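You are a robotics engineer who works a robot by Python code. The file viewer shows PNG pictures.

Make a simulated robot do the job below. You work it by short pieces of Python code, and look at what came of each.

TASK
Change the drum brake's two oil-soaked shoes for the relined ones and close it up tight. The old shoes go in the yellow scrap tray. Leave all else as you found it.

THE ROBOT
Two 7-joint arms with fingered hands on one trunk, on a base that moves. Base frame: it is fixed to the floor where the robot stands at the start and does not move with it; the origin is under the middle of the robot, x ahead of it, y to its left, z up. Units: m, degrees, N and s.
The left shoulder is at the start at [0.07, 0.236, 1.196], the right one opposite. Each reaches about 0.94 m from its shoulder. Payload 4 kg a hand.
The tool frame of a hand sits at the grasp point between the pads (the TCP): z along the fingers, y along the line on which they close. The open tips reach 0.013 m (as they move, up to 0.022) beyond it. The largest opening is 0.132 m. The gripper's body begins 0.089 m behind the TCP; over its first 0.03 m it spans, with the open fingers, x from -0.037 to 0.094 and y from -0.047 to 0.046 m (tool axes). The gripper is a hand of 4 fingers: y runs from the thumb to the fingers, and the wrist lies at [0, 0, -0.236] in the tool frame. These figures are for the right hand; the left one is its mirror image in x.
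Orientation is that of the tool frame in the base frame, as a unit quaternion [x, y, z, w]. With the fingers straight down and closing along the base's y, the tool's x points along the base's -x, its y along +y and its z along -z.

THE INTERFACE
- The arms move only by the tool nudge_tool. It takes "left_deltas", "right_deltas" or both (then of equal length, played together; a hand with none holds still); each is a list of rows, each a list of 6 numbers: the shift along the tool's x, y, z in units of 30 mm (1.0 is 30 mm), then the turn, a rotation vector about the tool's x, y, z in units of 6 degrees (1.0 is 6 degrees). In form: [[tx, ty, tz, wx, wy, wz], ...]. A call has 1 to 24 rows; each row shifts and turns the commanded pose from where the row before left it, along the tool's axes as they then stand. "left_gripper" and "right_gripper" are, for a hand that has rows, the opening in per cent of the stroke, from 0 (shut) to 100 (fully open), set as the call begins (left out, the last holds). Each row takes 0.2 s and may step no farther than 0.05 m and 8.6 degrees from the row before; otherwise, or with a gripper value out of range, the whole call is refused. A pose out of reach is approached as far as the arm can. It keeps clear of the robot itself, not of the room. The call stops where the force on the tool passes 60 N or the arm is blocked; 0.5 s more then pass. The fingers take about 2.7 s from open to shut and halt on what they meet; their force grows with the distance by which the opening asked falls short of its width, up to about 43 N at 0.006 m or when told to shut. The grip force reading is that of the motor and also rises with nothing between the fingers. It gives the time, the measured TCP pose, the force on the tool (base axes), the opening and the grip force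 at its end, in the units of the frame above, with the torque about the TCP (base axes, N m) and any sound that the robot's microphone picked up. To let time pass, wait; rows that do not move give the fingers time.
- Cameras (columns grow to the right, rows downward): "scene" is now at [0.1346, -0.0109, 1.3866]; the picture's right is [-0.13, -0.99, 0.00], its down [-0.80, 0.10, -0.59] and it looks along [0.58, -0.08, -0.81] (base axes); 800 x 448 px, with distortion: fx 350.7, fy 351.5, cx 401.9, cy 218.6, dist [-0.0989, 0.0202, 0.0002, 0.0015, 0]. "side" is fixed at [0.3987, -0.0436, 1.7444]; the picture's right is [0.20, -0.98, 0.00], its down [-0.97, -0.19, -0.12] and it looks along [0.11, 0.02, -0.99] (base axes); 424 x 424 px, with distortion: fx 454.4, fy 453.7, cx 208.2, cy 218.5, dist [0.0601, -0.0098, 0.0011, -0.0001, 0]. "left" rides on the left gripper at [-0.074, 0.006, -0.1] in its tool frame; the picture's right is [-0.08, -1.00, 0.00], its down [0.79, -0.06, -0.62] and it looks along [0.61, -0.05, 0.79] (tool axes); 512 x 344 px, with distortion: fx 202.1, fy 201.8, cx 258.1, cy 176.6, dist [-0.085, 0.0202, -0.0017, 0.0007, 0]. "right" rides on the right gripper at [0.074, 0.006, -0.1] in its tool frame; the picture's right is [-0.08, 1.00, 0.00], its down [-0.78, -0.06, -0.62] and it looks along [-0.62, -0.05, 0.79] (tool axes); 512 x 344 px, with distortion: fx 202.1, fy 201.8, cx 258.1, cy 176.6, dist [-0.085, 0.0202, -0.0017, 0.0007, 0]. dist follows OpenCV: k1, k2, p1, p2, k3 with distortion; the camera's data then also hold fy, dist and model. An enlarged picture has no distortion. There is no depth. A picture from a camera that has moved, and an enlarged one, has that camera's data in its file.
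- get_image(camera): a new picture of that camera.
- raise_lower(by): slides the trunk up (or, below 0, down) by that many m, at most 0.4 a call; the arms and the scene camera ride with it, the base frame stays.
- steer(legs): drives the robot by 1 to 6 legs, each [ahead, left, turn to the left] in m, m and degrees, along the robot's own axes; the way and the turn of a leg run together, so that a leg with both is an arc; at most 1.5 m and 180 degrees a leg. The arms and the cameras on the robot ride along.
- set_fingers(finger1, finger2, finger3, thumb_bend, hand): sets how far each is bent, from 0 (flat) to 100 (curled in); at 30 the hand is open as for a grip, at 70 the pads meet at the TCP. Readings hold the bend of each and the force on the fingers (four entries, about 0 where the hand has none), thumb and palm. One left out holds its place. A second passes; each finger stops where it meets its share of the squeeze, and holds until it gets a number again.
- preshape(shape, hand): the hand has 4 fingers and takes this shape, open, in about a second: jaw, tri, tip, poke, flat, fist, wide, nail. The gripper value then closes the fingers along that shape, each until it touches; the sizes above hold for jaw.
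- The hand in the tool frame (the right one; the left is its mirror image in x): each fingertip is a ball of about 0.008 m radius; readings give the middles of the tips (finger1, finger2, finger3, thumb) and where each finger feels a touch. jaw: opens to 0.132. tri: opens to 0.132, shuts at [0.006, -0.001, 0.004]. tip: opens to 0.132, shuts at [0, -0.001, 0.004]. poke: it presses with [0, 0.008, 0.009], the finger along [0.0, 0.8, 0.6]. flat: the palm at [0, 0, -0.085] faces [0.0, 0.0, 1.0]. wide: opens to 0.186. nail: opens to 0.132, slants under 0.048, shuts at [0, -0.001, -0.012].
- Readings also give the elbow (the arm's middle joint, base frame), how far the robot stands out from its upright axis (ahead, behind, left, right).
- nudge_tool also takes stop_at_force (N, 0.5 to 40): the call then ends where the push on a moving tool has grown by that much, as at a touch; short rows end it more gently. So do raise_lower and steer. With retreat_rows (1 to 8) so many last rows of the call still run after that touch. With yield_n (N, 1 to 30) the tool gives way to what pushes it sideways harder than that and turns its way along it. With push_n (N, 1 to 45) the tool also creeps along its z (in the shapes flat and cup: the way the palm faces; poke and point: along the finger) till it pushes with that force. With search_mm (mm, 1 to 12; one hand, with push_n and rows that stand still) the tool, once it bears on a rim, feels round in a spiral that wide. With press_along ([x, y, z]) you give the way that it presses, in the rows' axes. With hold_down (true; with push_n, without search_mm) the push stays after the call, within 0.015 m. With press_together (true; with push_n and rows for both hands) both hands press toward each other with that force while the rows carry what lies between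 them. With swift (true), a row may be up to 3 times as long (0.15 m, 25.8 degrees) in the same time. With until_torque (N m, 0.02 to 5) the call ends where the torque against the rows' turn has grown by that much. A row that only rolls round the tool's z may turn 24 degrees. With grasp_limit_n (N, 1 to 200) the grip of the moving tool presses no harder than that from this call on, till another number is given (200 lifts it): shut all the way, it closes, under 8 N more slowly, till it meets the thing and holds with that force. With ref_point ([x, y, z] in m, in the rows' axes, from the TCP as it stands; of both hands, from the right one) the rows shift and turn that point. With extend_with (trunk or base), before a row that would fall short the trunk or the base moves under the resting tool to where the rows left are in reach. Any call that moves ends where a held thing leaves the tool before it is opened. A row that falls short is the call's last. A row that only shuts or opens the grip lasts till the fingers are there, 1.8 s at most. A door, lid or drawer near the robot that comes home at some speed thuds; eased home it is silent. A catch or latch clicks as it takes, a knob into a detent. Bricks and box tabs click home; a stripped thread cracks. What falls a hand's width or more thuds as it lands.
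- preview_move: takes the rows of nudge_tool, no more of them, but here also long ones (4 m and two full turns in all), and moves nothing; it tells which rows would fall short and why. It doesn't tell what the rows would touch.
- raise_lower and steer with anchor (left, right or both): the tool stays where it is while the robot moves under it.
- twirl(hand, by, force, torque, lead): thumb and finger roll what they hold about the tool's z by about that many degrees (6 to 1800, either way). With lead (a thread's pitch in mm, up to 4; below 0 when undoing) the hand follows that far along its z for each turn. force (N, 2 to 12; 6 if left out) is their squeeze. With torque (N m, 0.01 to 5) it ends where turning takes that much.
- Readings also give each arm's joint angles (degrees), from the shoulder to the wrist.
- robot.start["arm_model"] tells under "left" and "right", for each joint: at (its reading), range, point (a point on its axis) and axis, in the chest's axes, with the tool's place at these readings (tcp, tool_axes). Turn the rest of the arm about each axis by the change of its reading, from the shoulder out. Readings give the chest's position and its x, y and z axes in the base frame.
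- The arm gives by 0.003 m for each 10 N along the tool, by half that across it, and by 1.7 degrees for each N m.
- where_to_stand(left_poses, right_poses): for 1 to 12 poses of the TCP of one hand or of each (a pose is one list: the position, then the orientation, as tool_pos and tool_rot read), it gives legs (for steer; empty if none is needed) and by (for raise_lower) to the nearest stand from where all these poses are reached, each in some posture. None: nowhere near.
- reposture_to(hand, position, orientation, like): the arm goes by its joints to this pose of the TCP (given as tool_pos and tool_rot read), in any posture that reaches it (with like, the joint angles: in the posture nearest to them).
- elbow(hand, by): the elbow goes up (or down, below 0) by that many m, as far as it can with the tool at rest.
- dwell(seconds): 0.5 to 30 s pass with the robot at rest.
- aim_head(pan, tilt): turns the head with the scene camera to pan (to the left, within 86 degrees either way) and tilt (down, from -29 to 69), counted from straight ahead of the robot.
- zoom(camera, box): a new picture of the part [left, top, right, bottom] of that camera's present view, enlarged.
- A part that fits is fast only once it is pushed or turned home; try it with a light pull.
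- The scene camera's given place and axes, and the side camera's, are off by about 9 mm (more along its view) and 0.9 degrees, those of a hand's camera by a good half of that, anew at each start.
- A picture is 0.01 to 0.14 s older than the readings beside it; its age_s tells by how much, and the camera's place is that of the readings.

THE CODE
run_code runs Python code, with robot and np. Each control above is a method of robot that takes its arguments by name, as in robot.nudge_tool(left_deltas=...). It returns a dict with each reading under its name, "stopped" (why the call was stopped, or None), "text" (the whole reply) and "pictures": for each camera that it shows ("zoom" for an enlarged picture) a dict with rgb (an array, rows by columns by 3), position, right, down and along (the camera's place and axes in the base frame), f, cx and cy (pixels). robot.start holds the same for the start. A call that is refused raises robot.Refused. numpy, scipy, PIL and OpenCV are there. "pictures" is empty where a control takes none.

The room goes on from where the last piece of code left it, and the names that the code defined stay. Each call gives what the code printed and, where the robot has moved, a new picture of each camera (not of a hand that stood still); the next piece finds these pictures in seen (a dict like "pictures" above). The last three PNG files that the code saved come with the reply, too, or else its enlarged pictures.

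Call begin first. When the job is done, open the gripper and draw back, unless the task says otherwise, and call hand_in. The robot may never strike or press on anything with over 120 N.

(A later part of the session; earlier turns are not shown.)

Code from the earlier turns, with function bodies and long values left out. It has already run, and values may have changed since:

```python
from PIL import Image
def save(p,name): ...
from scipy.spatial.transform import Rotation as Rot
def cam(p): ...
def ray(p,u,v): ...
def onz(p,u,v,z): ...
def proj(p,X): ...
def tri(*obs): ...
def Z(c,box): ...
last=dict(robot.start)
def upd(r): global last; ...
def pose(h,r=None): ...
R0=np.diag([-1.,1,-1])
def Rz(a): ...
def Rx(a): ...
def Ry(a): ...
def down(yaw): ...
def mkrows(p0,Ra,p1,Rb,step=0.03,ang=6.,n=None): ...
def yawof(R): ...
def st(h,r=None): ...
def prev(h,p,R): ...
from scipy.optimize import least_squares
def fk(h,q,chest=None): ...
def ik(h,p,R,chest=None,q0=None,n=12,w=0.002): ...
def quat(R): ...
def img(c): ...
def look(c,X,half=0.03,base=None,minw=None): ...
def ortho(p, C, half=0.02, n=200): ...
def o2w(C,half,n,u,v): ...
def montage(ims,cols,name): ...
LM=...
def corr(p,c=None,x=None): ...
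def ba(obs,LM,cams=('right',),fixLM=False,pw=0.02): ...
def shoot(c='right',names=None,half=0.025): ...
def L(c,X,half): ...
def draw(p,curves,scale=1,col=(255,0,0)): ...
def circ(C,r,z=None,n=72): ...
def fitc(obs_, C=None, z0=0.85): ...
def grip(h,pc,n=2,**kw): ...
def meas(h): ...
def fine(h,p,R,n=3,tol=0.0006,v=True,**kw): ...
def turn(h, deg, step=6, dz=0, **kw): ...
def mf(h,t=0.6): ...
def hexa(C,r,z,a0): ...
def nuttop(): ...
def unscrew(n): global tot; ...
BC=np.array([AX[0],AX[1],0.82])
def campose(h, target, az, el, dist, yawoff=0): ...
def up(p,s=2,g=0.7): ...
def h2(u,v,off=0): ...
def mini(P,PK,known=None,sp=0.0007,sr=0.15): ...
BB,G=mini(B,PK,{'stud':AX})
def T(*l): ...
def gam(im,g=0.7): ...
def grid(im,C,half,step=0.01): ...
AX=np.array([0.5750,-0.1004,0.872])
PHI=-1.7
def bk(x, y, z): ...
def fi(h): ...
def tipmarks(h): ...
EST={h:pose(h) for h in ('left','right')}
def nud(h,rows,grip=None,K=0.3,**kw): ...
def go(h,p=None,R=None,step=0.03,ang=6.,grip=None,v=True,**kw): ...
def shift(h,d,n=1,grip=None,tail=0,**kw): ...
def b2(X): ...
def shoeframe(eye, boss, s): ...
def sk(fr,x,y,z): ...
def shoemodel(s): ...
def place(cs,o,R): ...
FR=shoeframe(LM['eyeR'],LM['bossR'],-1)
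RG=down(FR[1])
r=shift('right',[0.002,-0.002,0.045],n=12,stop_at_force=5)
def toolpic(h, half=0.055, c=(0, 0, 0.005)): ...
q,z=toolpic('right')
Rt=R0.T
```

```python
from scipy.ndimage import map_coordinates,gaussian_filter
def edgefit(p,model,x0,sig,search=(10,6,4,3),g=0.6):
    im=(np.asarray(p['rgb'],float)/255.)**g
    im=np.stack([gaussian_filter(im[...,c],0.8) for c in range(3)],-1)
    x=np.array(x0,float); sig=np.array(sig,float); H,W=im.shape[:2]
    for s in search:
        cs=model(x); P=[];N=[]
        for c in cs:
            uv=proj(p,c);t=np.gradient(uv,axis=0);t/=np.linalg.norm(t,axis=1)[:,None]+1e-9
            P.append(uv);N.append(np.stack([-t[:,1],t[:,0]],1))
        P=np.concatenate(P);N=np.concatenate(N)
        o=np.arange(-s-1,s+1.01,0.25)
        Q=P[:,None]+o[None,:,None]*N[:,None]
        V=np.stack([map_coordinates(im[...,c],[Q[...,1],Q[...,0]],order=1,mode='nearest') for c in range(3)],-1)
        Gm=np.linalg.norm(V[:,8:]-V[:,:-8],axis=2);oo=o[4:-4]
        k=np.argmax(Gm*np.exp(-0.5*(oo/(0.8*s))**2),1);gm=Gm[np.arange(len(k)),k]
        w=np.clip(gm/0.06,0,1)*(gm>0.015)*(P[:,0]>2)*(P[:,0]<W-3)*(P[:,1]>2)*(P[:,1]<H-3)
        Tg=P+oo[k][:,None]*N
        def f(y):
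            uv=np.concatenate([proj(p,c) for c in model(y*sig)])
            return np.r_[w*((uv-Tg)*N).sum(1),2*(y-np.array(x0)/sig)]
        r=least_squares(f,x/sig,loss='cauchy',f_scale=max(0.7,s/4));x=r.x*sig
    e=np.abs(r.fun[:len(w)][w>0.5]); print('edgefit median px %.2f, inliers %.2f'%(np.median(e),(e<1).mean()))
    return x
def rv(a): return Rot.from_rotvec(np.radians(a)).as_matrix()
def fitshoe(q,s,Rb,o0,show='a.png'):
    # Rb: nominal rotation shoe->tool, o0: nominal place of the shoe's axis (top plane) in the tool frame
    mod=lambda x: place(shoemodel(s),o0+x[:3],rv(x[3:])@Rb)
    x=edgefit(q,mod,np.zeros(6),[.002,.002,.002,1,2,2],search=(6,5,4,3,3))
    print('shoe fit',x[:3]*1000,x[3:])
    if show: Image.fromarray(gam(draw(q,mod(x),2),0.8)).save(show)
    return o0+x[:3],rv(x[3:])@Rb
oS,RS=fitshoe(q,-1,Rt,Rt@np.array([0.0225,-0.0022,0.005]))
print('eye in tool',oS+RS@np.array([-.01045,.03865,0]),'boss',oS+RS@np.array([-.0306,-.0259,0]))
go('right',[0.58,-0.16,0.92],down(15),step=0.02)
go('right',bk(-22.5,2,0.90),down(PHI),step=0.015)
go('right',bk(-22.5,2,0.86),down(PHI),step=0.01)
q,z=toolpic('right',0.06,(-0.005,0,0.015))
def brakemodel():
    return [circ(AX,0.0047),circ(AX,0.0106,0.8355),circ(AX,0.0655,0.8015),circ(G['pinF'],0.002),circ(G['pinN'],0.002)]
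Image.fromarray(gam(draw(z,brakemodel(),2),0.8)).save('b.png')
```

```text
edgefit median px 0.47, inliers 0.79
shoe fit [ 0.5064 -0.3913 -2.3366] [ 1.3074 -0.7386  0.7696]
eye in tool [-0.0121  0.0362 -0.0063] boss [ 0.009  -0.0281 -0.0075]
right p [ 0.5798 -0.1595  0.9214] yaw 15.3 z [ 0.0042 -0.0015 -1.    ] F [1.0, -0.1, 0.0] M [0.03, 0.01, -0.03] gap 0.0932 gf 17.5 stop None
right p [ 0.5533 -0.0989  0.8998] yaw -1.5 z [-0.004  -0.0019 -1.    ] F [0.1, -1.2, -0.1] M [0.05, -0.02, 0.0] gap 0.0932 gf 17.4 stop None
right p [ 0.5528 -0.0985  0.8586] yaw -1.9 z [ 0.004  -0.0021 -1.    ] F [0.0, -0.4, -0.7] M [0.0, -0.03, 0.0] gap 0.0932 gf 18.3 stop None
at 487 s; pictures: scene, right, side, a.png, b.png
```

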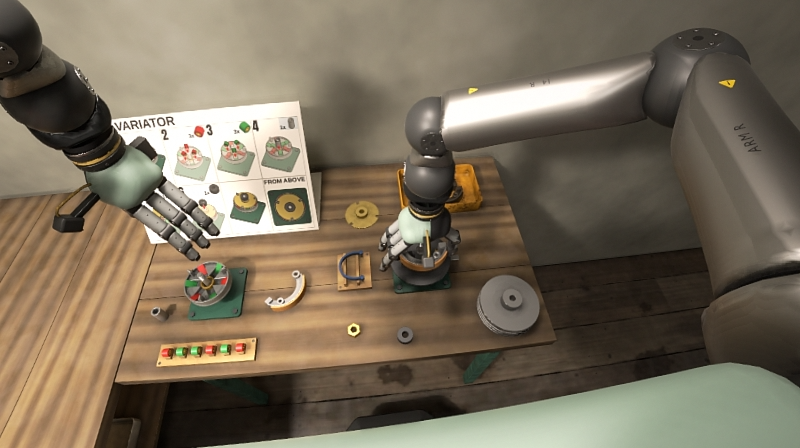

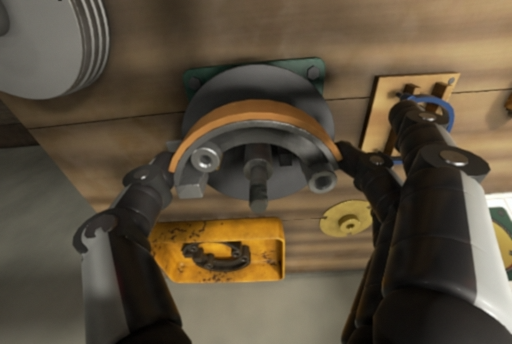

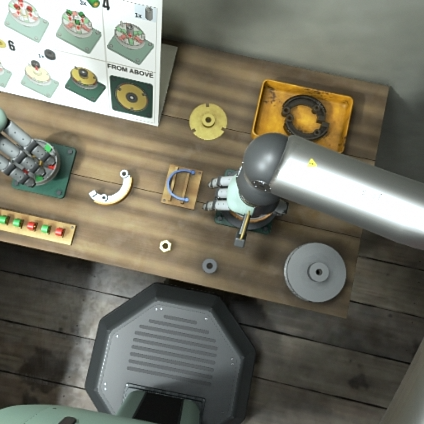

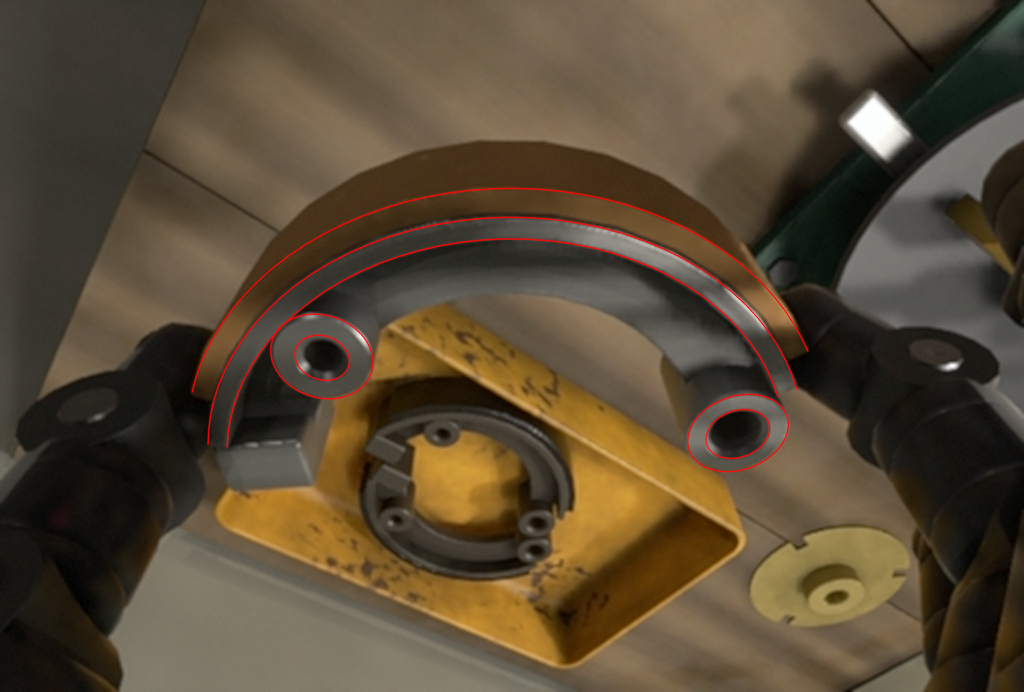

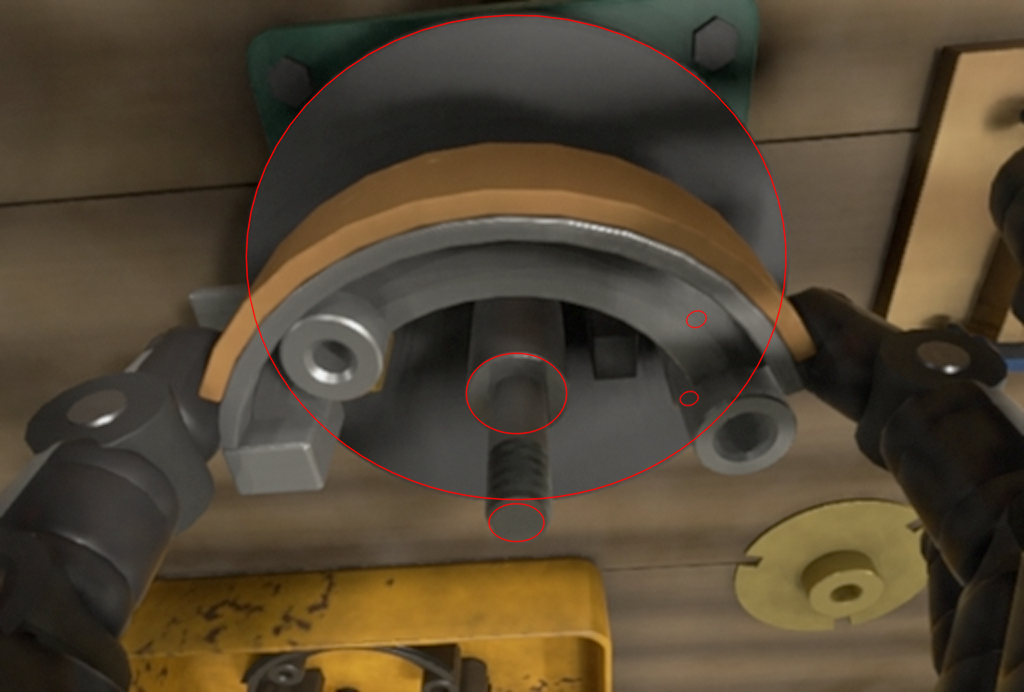

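```python
EYE={-1:np.array([-.01045,.03865,0]),1:np.array([.01045,.03865,0])}
PIN={-1:G['pinN'],1:G['pinF']}
def shoetarget(oS,RS,s,ztop,swing=0.):
    Rw=Rz(PHI+s*swing)@RS.T
    e=oS+RS@EYE[s]
    return np.array([PIN[s][0],PIN[s][1],ztop])-Rw@e,Rw
RSn=rv([0.8,-0.3,0.77])@Rt; oSn=(oS+RS@EYE[-1])-RSn@EYE[-1]
def brakefit(z,show=None):
    def mod(x): return [(c-AX)@rv(x[3:]).T+AX+x[:3] for c in brakemodel()[:3]]
    x=edgefit(z,mod,np.zeros(6),[.001,.001,.0007,.15,.15,.01],search=(6,4,3))
    print('brake seen shifted by mm',(x[:3]*1000).round(2),x[3:].round(2))
    if show: Image.fromarray(gam(draw(z,mod(x),2),0.8)).save(show)
    return x
p,R=shoetarget(oSn,RSn,-1,0.8535,1.0); print(p)
go('right',p,R,step=0.004)
q,z=toolpic('right',0.06,(-0.005,0,0.015)); x=brakefit(z,'a.png')
pm,Rm=pose('right'); print('eye-pin mm',(pm+Rm@(oSn+RSn@EYE[-1])-PIN[-1]-x[:3])*1000)
```

```text
[ 0.5521 -0.0972  0.8467]
right p [ 0.5524 -0.0963  0.8458] yaw -1.9 z [-0.0078  0.0141 -0.9999] F [-0.1, -0.3, -1.0] M [0.0, -0.03, -0.01] gap 0.0932 gf 18.0 stop None
edgefit median px 0.34, inliers 0.88
brake seen shifted by mm [-1.59 -0.04 -0.28] [-0.09 -0.64 -0.  ]
eye-pin mm [ 1.9354  1.0421 25.6224]
at 489 s; pictures: scene, right, side, a.png
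```

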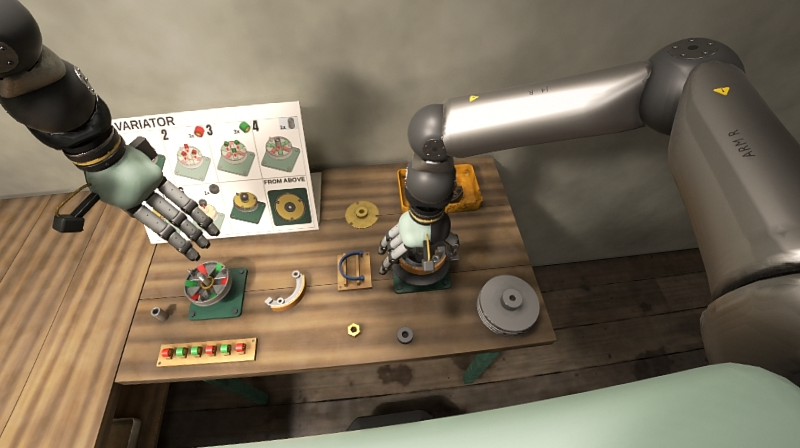

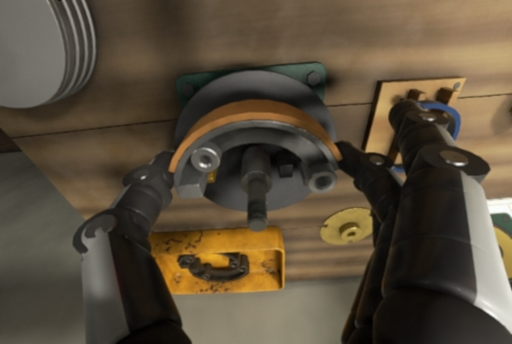

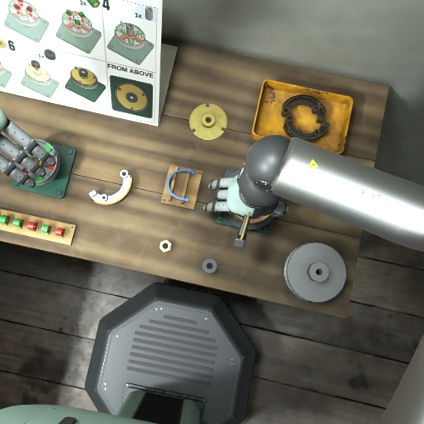

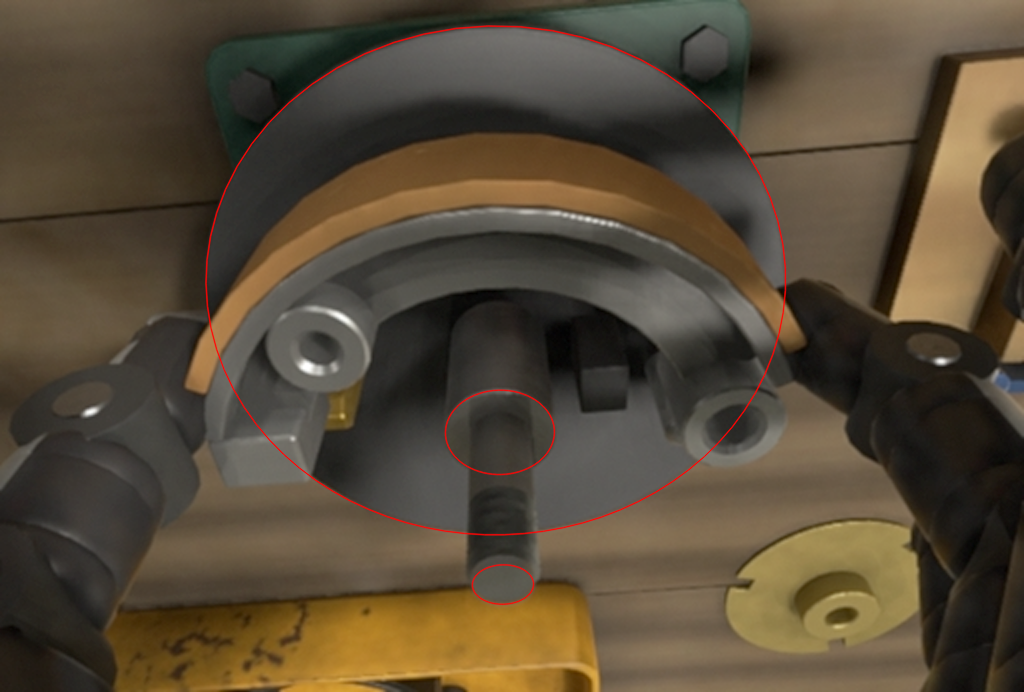

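```python
shift('right',[-0.0012,-0.001,0]); 
for i in range(4):
    r=shift('right',[0,0,-0.008],n=6,stop_at_force=4); f=mf('right'); st('right'); print(f)
    if r['stopped']: break
q,z=toolpic('right',0.06,(-0.005,0,0.015)); Image.fromarray(gam(draw(z,brakemodel()[3:],2),0.8)).save('a.png')
```

```text
right p [ 0.5516 -0.0976  0.8398] yaw -2.1 z [-0.0037  0.0161 -0.9999] F [1.4, 1.0, 1.3] M [0.05, -0.04, -0.08] gap 0.0932 gf 18.0 stop None
[1.45 0.01 1.42]
right p [ 0.5521 -0.0961  0.8331] yaw -2.2 z [-0.0017  0.018  -0.9998] F [2.8, -0.6, 2.4] M [0.11, -0.07, -0.13] gap 0.0923 gf 17.8 stop None
[ 2.84 -0.47  1.74]
right p [ 0.5522 -0.0958  0.833 ] yaw -2.1 z [ 0.0003  0.014  -0.9999] F [3.3, 0.9, -0.1] M [0.03, -0.02, -0.14] gap 0.0915 gf 18.4 stop None
[3.84 0.17 1.19]
at 496 s; pictures: scene, right, side, a.png
```

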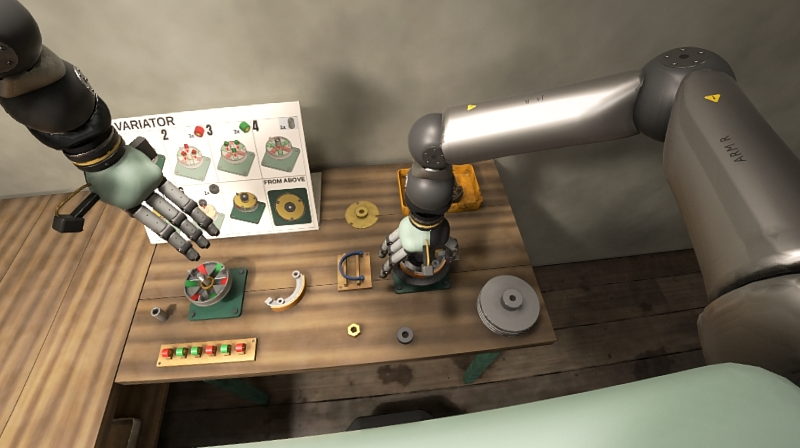

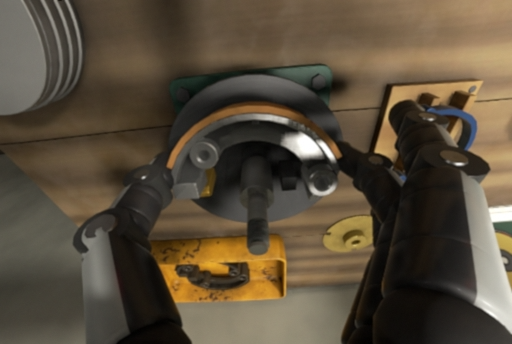

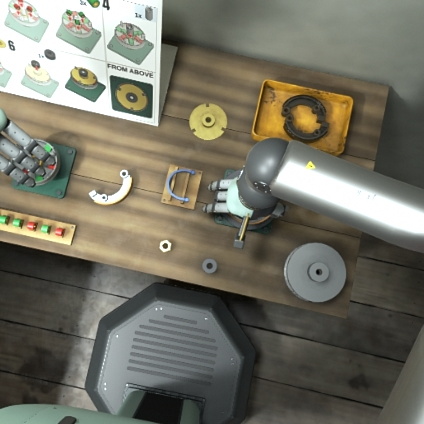

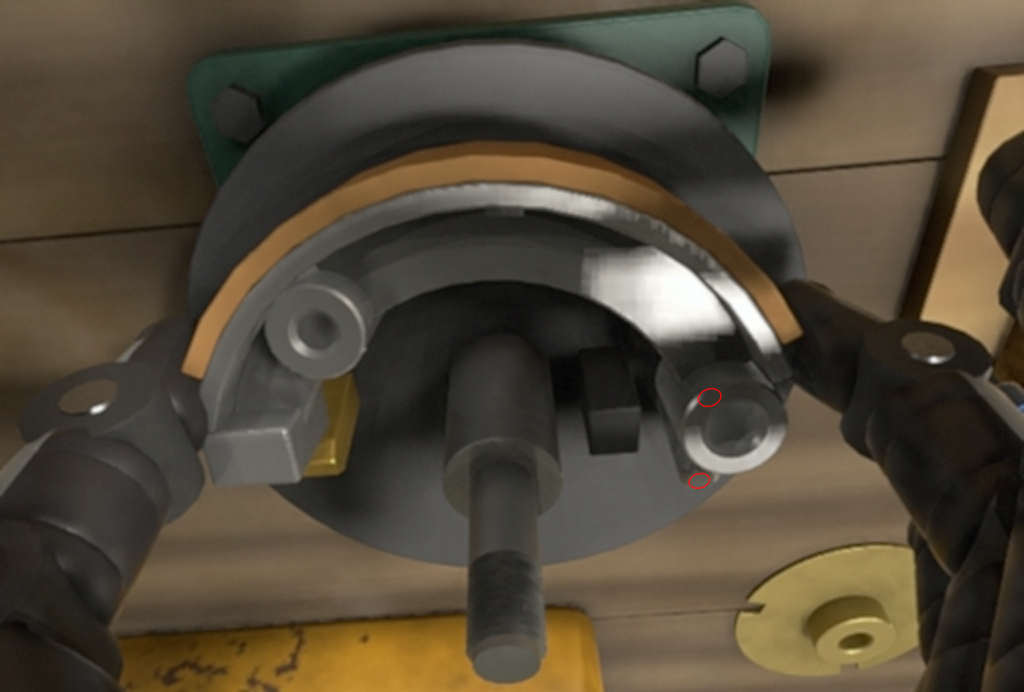

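```python
def fitshoe2(q,s,o,R,tilts=(0,),show='a.png',sig=(.002,.002,.0015,1.5,6,2)):
    best=None
    for t in tilts:
        c=np.array([0,0,0.0045]); Rr=rv([0,t,0]); o0=c+Rr@(o-c); Rb=Rr@R
        mod=lambda x: place(shoemodel(s),c+x[:3]+rv(x[3:])@(o0-c),rv(x[3:])@Rb)
        x=edgefit(q,mod,np.zeros(6),sig,search=(8,6,4,3,3))
        oo=c+x[:3]+rv(x[3:])@(o0-c);RR=rv(x[3:])@Rb
        print(t,'eye',(oo+RR@EYE[s])*1000,'normal in tool',RR[:,2])
    if show: Image.fromarray(gam(draw(q,mod(x),2),0.8)).save(show)
    return oo,RR
o2,R2=fitshoe2(q,-1,oSn,RSn,tilts=(6,-6,-12))
x=brakefit(z)
pm,Rm=pose('right'); e=pm+Rm@(o2+R2@EYE[-1]); n=Rm@R2[:,2]; print('eye top-pin',(e-PIN[-1])*1000,'bottom',(e-0.022*n-PIN[-1])*1000,'n',n)
```

```text
edgefit median px 0.83, inliers 0.54
6 eye [-11.9139  36.2194  -5.0018] normal in tool [-0.0771 -0.032  -0.9965]
edgefit median px 0.55, inliers 0.67
-6 eye [-9.1211 35.6188 -6.4708] normal in tool [ 0.188  -0.0208 -0.9819]
edgefit median px 0.49, inliers 0.85
-12 eye [-8.4004 35.4594 -7.1569] normal in tool [ 0.2141  0.0302 -0.9763]
edgefit median px 0.35, inliers 0.87
brake seen shifted by mm [-1.31  0.7  -0.09] [-0.29 -0.52 -0.  ]
eye top-pin [-3.5722  0.7999 13.1237] bottom [ 1.1164  0.2677 -8.3643] n [-0.2131  0.0242  0.9767]
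at 496 s; pictures: a.png
```

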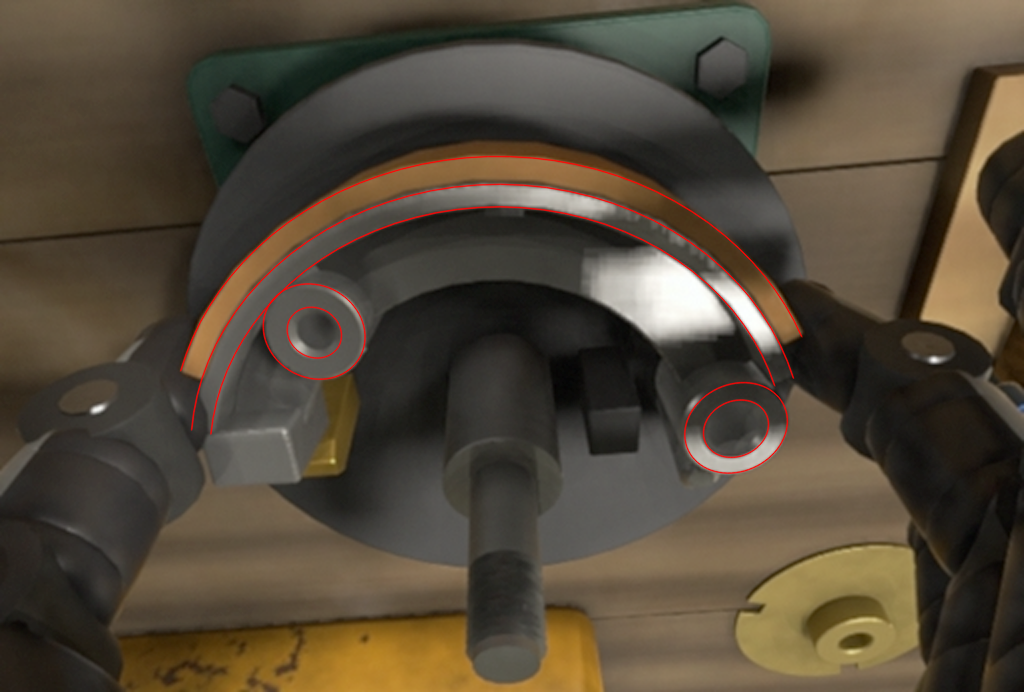

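```python
EST['right']=pose('right')
piv=np.array([PIN[-1][0]-0.0005,PIN[-1][1],0.8235])
Q=Rx(0.8)@Ry(12.0)
p1=piv+Q@(pm-piv)+[0.0008,0,0.0005]; print(p1-pm)
grip('right',55,2,grasp_limit_n=28)
p0,Ra=EST['right']
for k in (1,2,3):
    Qk=Rot.from_rotvec(Rot.from_matrix(Q).as_rotvec()*k/3).as_matrix()
    r=go('right',piv+Qk@(pm-piv)+np.array([0.0008,0,0.0005])*k/3,Qk@Rm,ang=2); print(mf('right'))
q,z=toolpic('right',0.06,(-0.005,0,0.015))
o2,R2=fitshoe2(q,-1,o2,R2,tilts=(6,0))
x=brakefit(z)
def rep(o2,R2,s,x=np.zeros(6)):
    pm,Rm=pose('right'); e=pm+Rm@(o2+R2@EYE[s]); n=Rm@R2[:,2]; pin=AX+rv(x[3:])@(PIN[s]-AX)+x[:3]; Rw=Rm@R2
    print('eye top-pin',((e-pin)*1000).round(1),'bottom',((e-0.022*n-pin)*1000).round(1),'n',n,'angle %.1f'%(np.degrees(np.arctan2(-Rw[0,1],Rw[1,1]))-PHI))
rep(o2,R2,-1,x)
```

```text
[ 0.0031 -0.0002  0.0025]
right p [ 0.5526 -0.0963  0.8335] yaw -1.9 z [-0.0656  0.0231 -0.9976] F [3.9, -0.9, -0.1] M [0.04, -0.07, -0.16] gap 0.0891 gf 28.1 stop None
[ 3.7  -0.81  0.49]
right p [ 0.5539 -0.0977  0.8338] yaw -2.1 z [-0.1373  0.0226 -0.9903] F [2.7, 0.3, 0.2] M [0.0, 0.0, -0.15] gap 0.0891 gf 28.1 stop None
[ 3.29  0.18 -0.24]
right p [ 0.5533 -0.0979  0.8333] yaw -2.2 z [-0.2102  0.0321 -0.9771] F [0.7, -1.8, -0.5] M [0.01, -0.01, 0.0] gap 0.089 gf 28.2 stop None
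[ 1.05 -1.65 -0.82]
edgefit median px 0.52, inliers 0.76
6 eye [-9.1994 37.3518 -8.9775] normal in tool [ 0.243   0.0269 -0.9697]
edgefit median px 0.99, inliers 0.51
0 eye [ -6.4315  35.8012 -10.7319] normal in tool [-0.065  -0.0698 -0.9954]
edgefit median px 0.46, inliers 0.78
brake seen shifted by mm [-0.6   0.38  0.31] [-0.12 -0.39 -0.  ]
eye top-pin [-1.7 -1.2 15.7] bottom [-7.7  1.1 -5.4] n [ 0.272  -0.1034  0.9567] angle -3.2
at 501 s; pictures: scene, right, side, a.png
```

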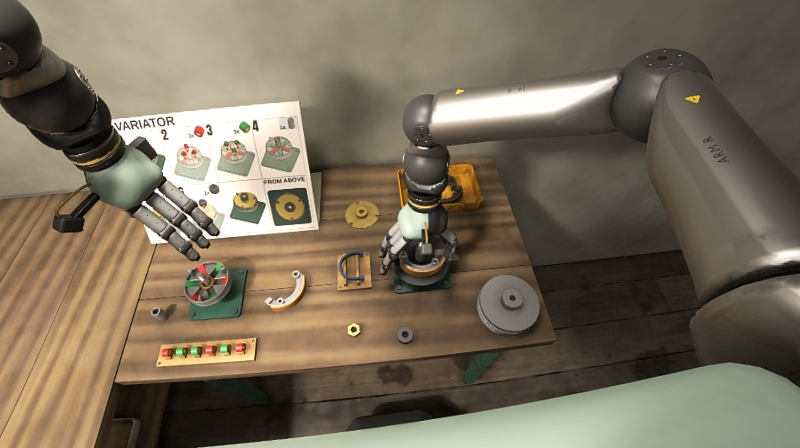

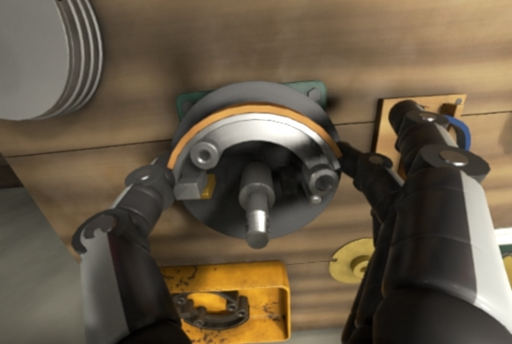

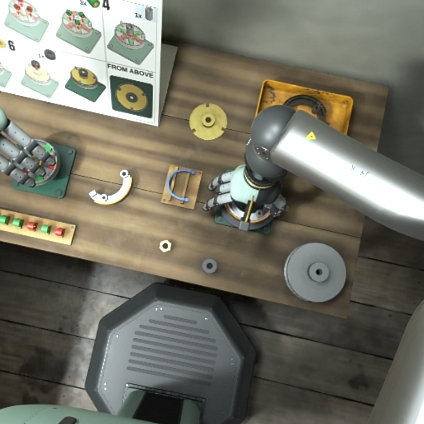

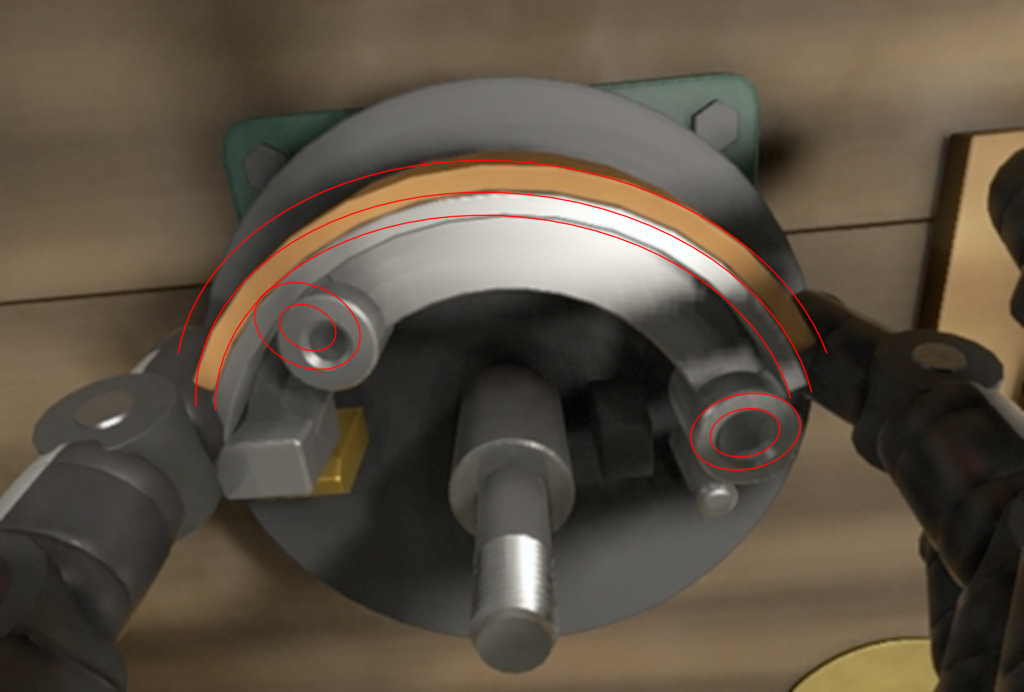

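```python
_ef=edgefit
def edgescore(p,cs,g=0.6):
    im=(np.asarray(p['rgb'],float)/255.)**g; sc=[]
    for c in cs:
        uv=proj(p,c);t=np.gradient(uv,axis=0);t/=np.linalg.norm(t,axis=1)[:,None]+1e-9;N=np.stack([-t[:,1],t[:,0]],1)
        f=lambda Q: np.stack([map_coordinates(im[...,k],[Q[:,1],Q[:,0]],order=1,mode='nearest') for k in range(3)],-1)
        sc.append(np.clip(np.linalg.norm(f(uv+N)-f(uv-N),axis=1),0,0.15))
    return np.concatenate(sc).mean()
import io,contextlib
def multifit(q,mod,sig,starts,search=(6,4,3,3)):
    res=[]
    for x0 in starts:
        with contextlib.redirect_stdout(io.StringIO()):
            x=edgefit(q,lambda y:mod(y+x0),np.zeros(len(sig)),sig,search=search)+x0
        res.append((edgescore(q,mod(x)),x))
    res.sort(key=lambda r:-r[0]); print('scores',[round(float(r[0]),3) for r in res]); return res[0][1]
def fitshoe3(q,s,o,R,tilts=(-5,0,5),show='a.png'):
    c=np.array([0,0,0.0045])
    mod=lambda x: place(shoemodel(s),c+x[:3]+rv(x[3:])@(o-c),rv(x[3:])@R)
    x=multifit(q,mod,[.002,.002,.0015,1.5,5,2],[np.array([0,dy,0,0,t,0]) for t in tilts for dy in(-.001,.001)])
    if show: Image.fromarray(gam(draw(q,mod(x),2),0.8)).save(show)
    oo,RR=c+x[:3]+rv(x[3:])@(o-c),rv(x[3:])@R
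    print('eye in tool',((oo+RR@EYE[s])*1000).round(1),'normal in tool',RR[:,2])
    return oo,RR
c_=np.array([0,0,0.0045]); o2,R2=c_+rv([0,-13,0])@(oSn-c_),rv([0,-13,0])@RSn
o2,R2=fitshoe3(q,-1,o2,R2); rep(o2,R2,-1,x)
for i in range(5):
    f=mf('right')
    d=np.clip(f[:2]*0.00025,-0.0008,0.0008)
    r=shift('right',[d[0],d[1],-0.004],n=4,stop_at_force=5); f=mf('right'); st('right'); print(f)
    if r['stopped'] or f[2]>3: break
q,z=toolpic('right',0.06,(-0.005,0,0.015)); o2,R2=fitshoe3(q,-1,o2,R2,show='b.png'); x=brakefit(z); rep(o2,R2,-1,x)
```

```text
scores [0.111, 0.111, 0.11, 0.108, 0.108, 0.074]
eye in tool [-9.  37.3 -9.2] normal in tool [ 0.2473  0.0203 -0.9687]
eye top-pin [ 0.6  0.3 13.6] bottom [ 1.4  0.3 -8.3] n [-0.0351 -0.0024  0.9994] angle -1.3
right p [ 0.5547 -0.0961  0.8302] yaw -1.9 z [-0.2122  0.0317 -0.9767] F [-0.1, -0.2, -1.0] M [0.01, 0.0, -0.02] gap 0.089 gf 28.0 stop None
[-0.07 -0.16 -0.89]
right p [ 0.5541 -0.0962  0.8269] yaw -1.9 z [-0.2122  0.0317 -0.9767] F [0.8, -0.2, -0.6] M [0.01, 0.0, -0.04] gap 0.089 gf 27.9 stop None
[-0.02 -0.22 -0.49]
right p [ 0.5535 -0.0972  0.8237] yaw -1.9 z [-0.2122  0.0317 -0.9767] F [-0.7, -1.3, 0.2] M [0.02, -0.01, 0.01] gap 0.0892 gf 28.1 stop None
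[-0.42 -2.27 -0.26]
right p [ 0.554  -0.0962  0.8181] yaw -1.9 z [-0.2122  0.0317 -0.9767] F [-0.1, 0.3, -1.3] M [0.0, -0.06, -0.05] gap 0.0892 gf 28.3 stop None
[ 0.77  0.11 -0.09]
right p [ 0.5543 -0.0963  0.8177] yaw -1.7 z [-0.2124  0.0253 -0.9769] F [-0.4, 1.1, -1.1] M [0.02, 0.04, 0.01] gap 0.0887 gf 28.0 stop None
[ 0.63  0.5  -0.67]
scores [0.126, 0.126, 0.108, 0.07, 0.067, 0.06]
eye in tool [ -9.1  35.1 -10.2] normal in tool [ 0.2431  0.0243 -0.9697]
edgefit median px 0.42, inliers 0.72
brake seen shifted by mm [-0.03 -0.19  0.96] [-0.   -0.75  0.  ]
eye top-pin [ 0.6  0.  -1.9] bottom [  1.2  -0.1 -23.9] n [-0.0306  0.0069  0.9995] angle -1.0
at 513 s; pictures: scene, right, side, a.png, b.png
```

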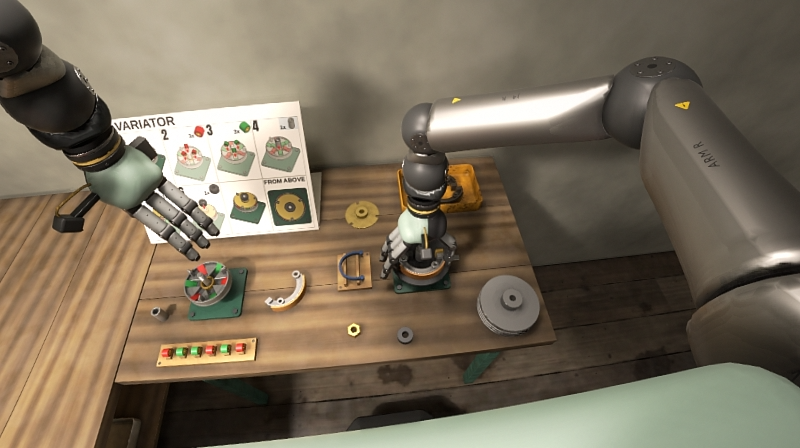

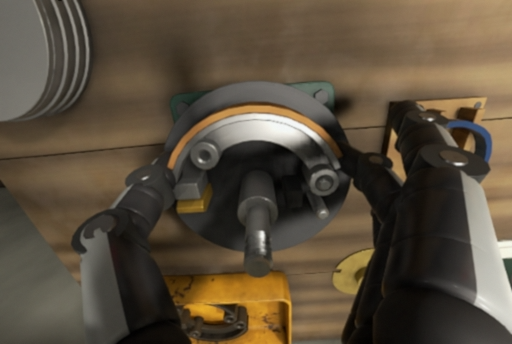

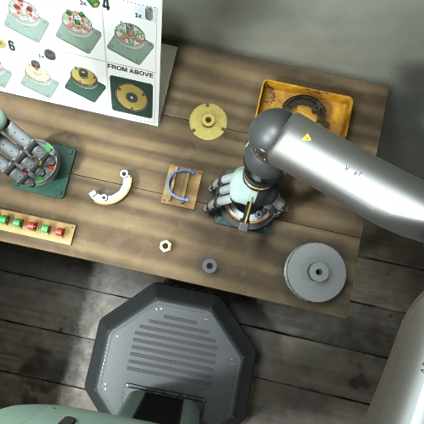

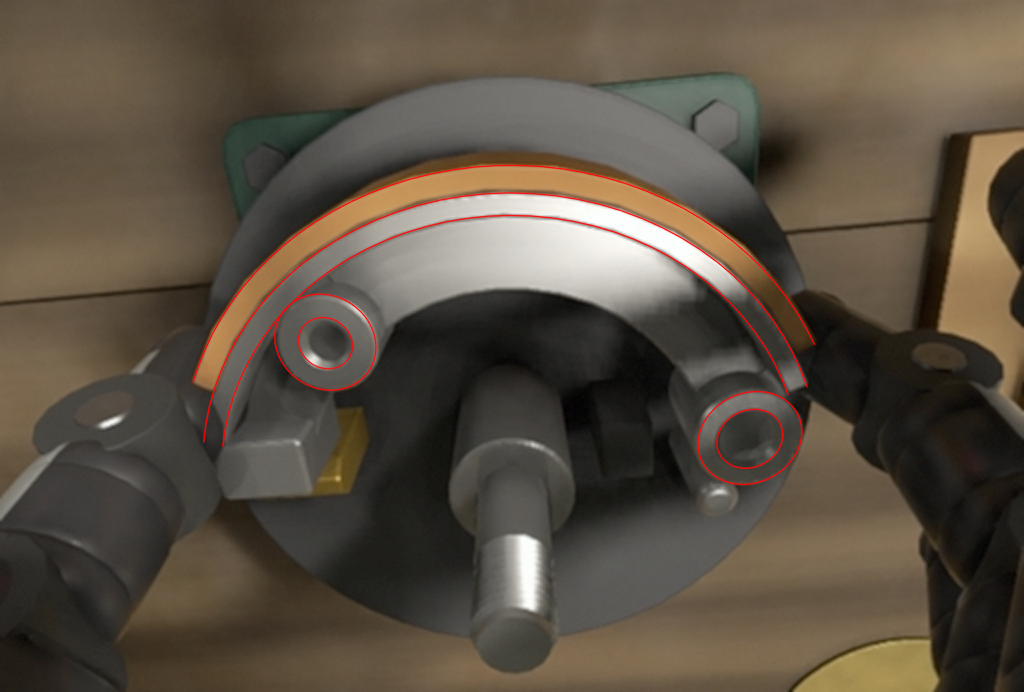

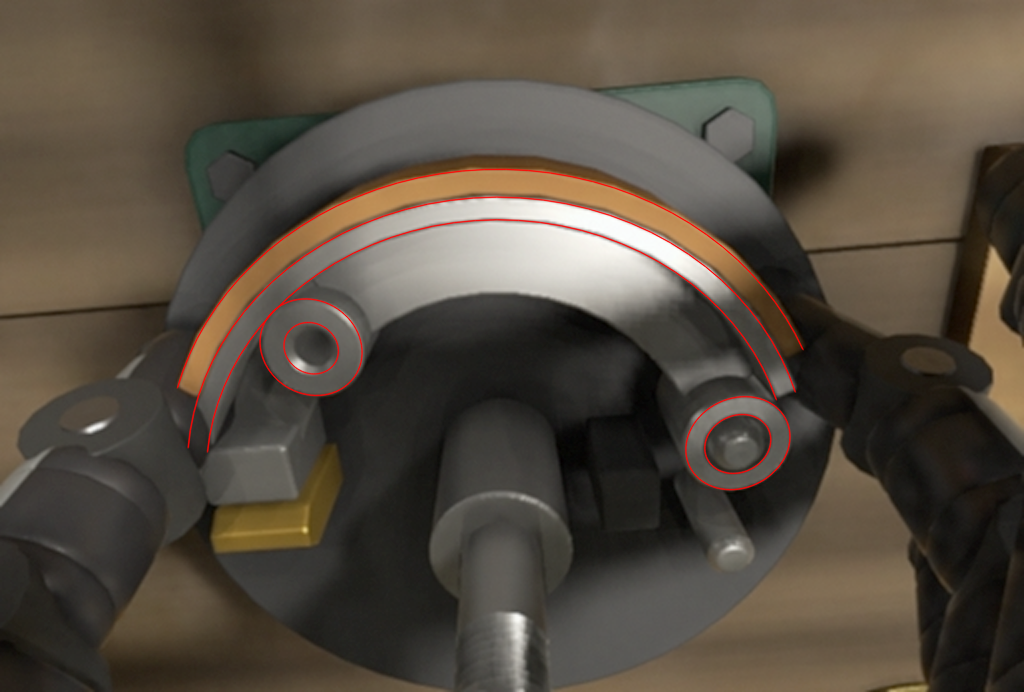

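```python
p0,Ra=EST['right']; piv=np.array([PIN[-1][0],PIN[-1][1],0.815]); Q=Rz(1.0)@Ry(0.8)
go('right',piv+Q@(p0-piv),Q@Ra); print(mf('right'))
r=shift('right',[0,0,-0.008],n=8,stop_at_force=4); st('right'); print(mf('right'))
q,z=toolpic('right',0.06,(-0.005,0,0.015)); o2,R2=fitshoe3(q,-1,o2,R2,tilts=(0,),show='b.png'); x=brakefit(z); rep(o2,R2,-1,x)
```

```text
right p [ 0.5553 -0.0971  0.8178] yaw -0.9 z [-0.2264  0.0219 -0.9738] F [0.6, -1.0, -0.5] M [0.02, 0.0, 0.0] gap 0.0887 gf 27.9 stop None
[-0.05  0.09 -0.79]
right p [ 0.5555 -0.0973  0.8176] yaw -0.9 z [-0.2264  0.0199 -0.9738] F [-0.5, 0.2, 0.0] M [-0.04, -0.02, 0.04] gap 0.0886 gf 27.8 stop stopped in row 3 (right hand): the force on the tool changed by as much as was asked; the commanded pose now lies on the row's line, as far along as the tool got
[0.27 0.36 0.08]
scores [0.127, 0.097]
eye in tool [-7.8 34.8 -9. ] normal in tool [ 0.2487  0.0193 -0.9684]
edgefit median px 0.59, inliers 0.72
brake seen shifted by mm [-0.88 -0.96 -0.09] [ 0.   -0.65  0.  ]
eye top-pin [ 0.8 -0.3 -2.1] bottom [  1.3  -0.3 -24.1] n [-0.0205  0.0039  0.9998] angle -0.1
at 517 s; pictures: scene, side, b.png
```

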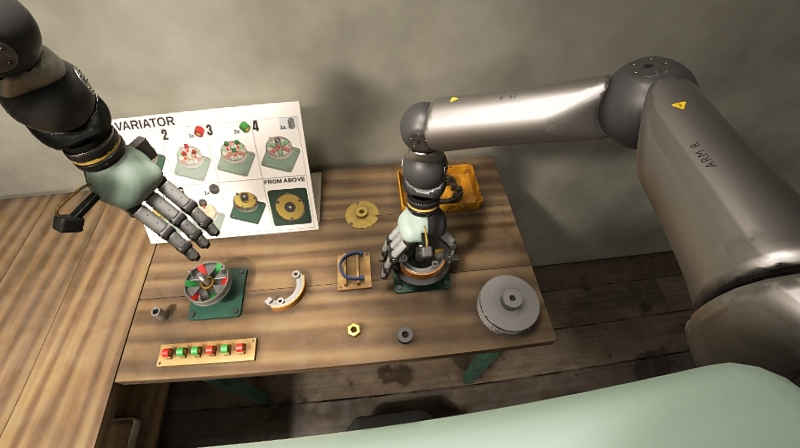

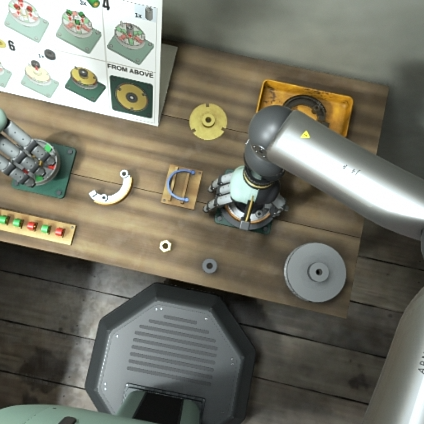

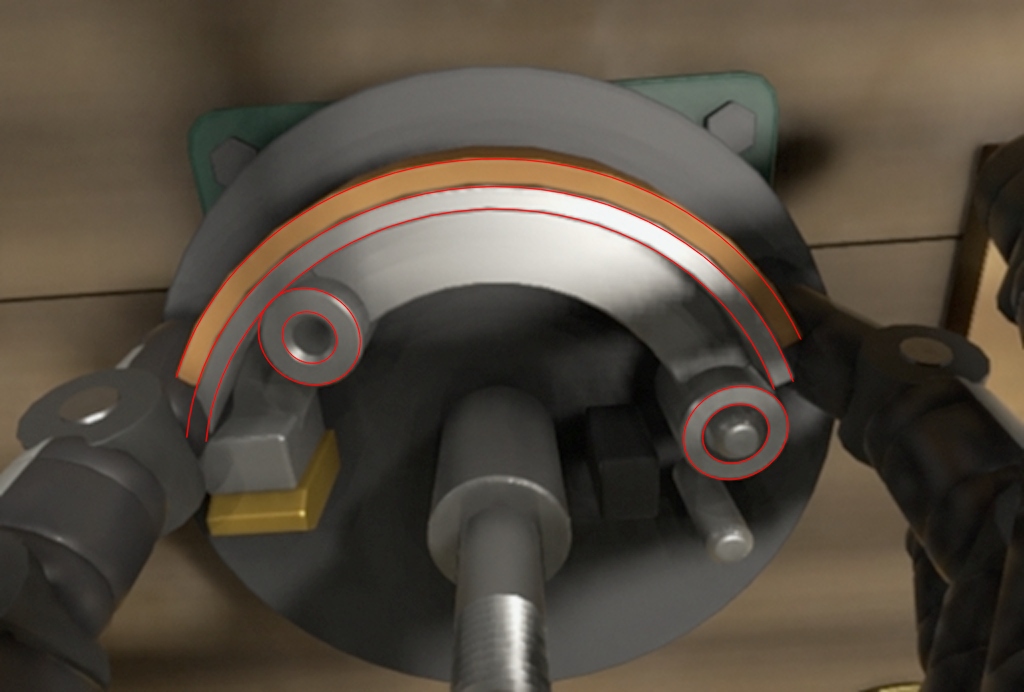

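```python
grip('right',85,3); st('right'); print(last['right_finger forces'])
r=shift('right',[0,0,0.04],n=8,stop_at_force=4)
assert not r['stopped']
go('right',bk(-22,0,0.915),down(PHI),step=0.015)
def worldshoe(s,dz=0): return place(shoemodel(s),np.array([AX[0],AX[1],0.8235+dz]),Rz(PHI))
z=L('right',BC,0.06); x=brakefit(z)
def shifted(cs,x): return [(c-AX)@rv(x[3:]).T+AX+x[:3] for c in cs]
a=gam(draw(z,shifted(worldshoe(-1)+brakemodel(),x),2),0.8)
zc=L('scene',BC,0.04)
go('right',bk(0,-110,0.90),Rx(20)@down(90),step=0.02)
z=L('right',BC,0.05); b=gam(draw(z,[],2),0.8)
montage([a,b],1,'a.png')
```

```text
right p [ 0.5554 -0.0973  0.8177] yaw -0.8 z [-0.2264  0.0237 -0.9737] F [0.3, -0.3, -0.2] M [0.02, -0.01, 0.03] gap 0.1128 gf 0.0 stop None
[0.0, 0.0, 0.0, 0.1, 0.0, 0.0]
right p [ 0.5514 -0.0993  0.9154] yaw -1.5 z [-0.002  0.002 -1.   ] F [-0.5, 1.0, 0.5] M [0.0, 0.01, -0.03] gap 0.1128 gf 0.1 stop None
edgefit median px 0.48, inliers 0.80
brake seen shifted by mm [-0.48  0.03  1.  ] [-0.15 -0.01 -0.  ]
right p [ 0.573  -0.2112  0.8999] yaw 89.9 z [ 0.0016  0.3412 -0.94  ] F [0.7, 0.2, -0.1] M [0.0, 0.0, -0.04] gap 0.1128 gf 0.1 stop None
at 526 s; pictures: scene, right, side, a.png
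```

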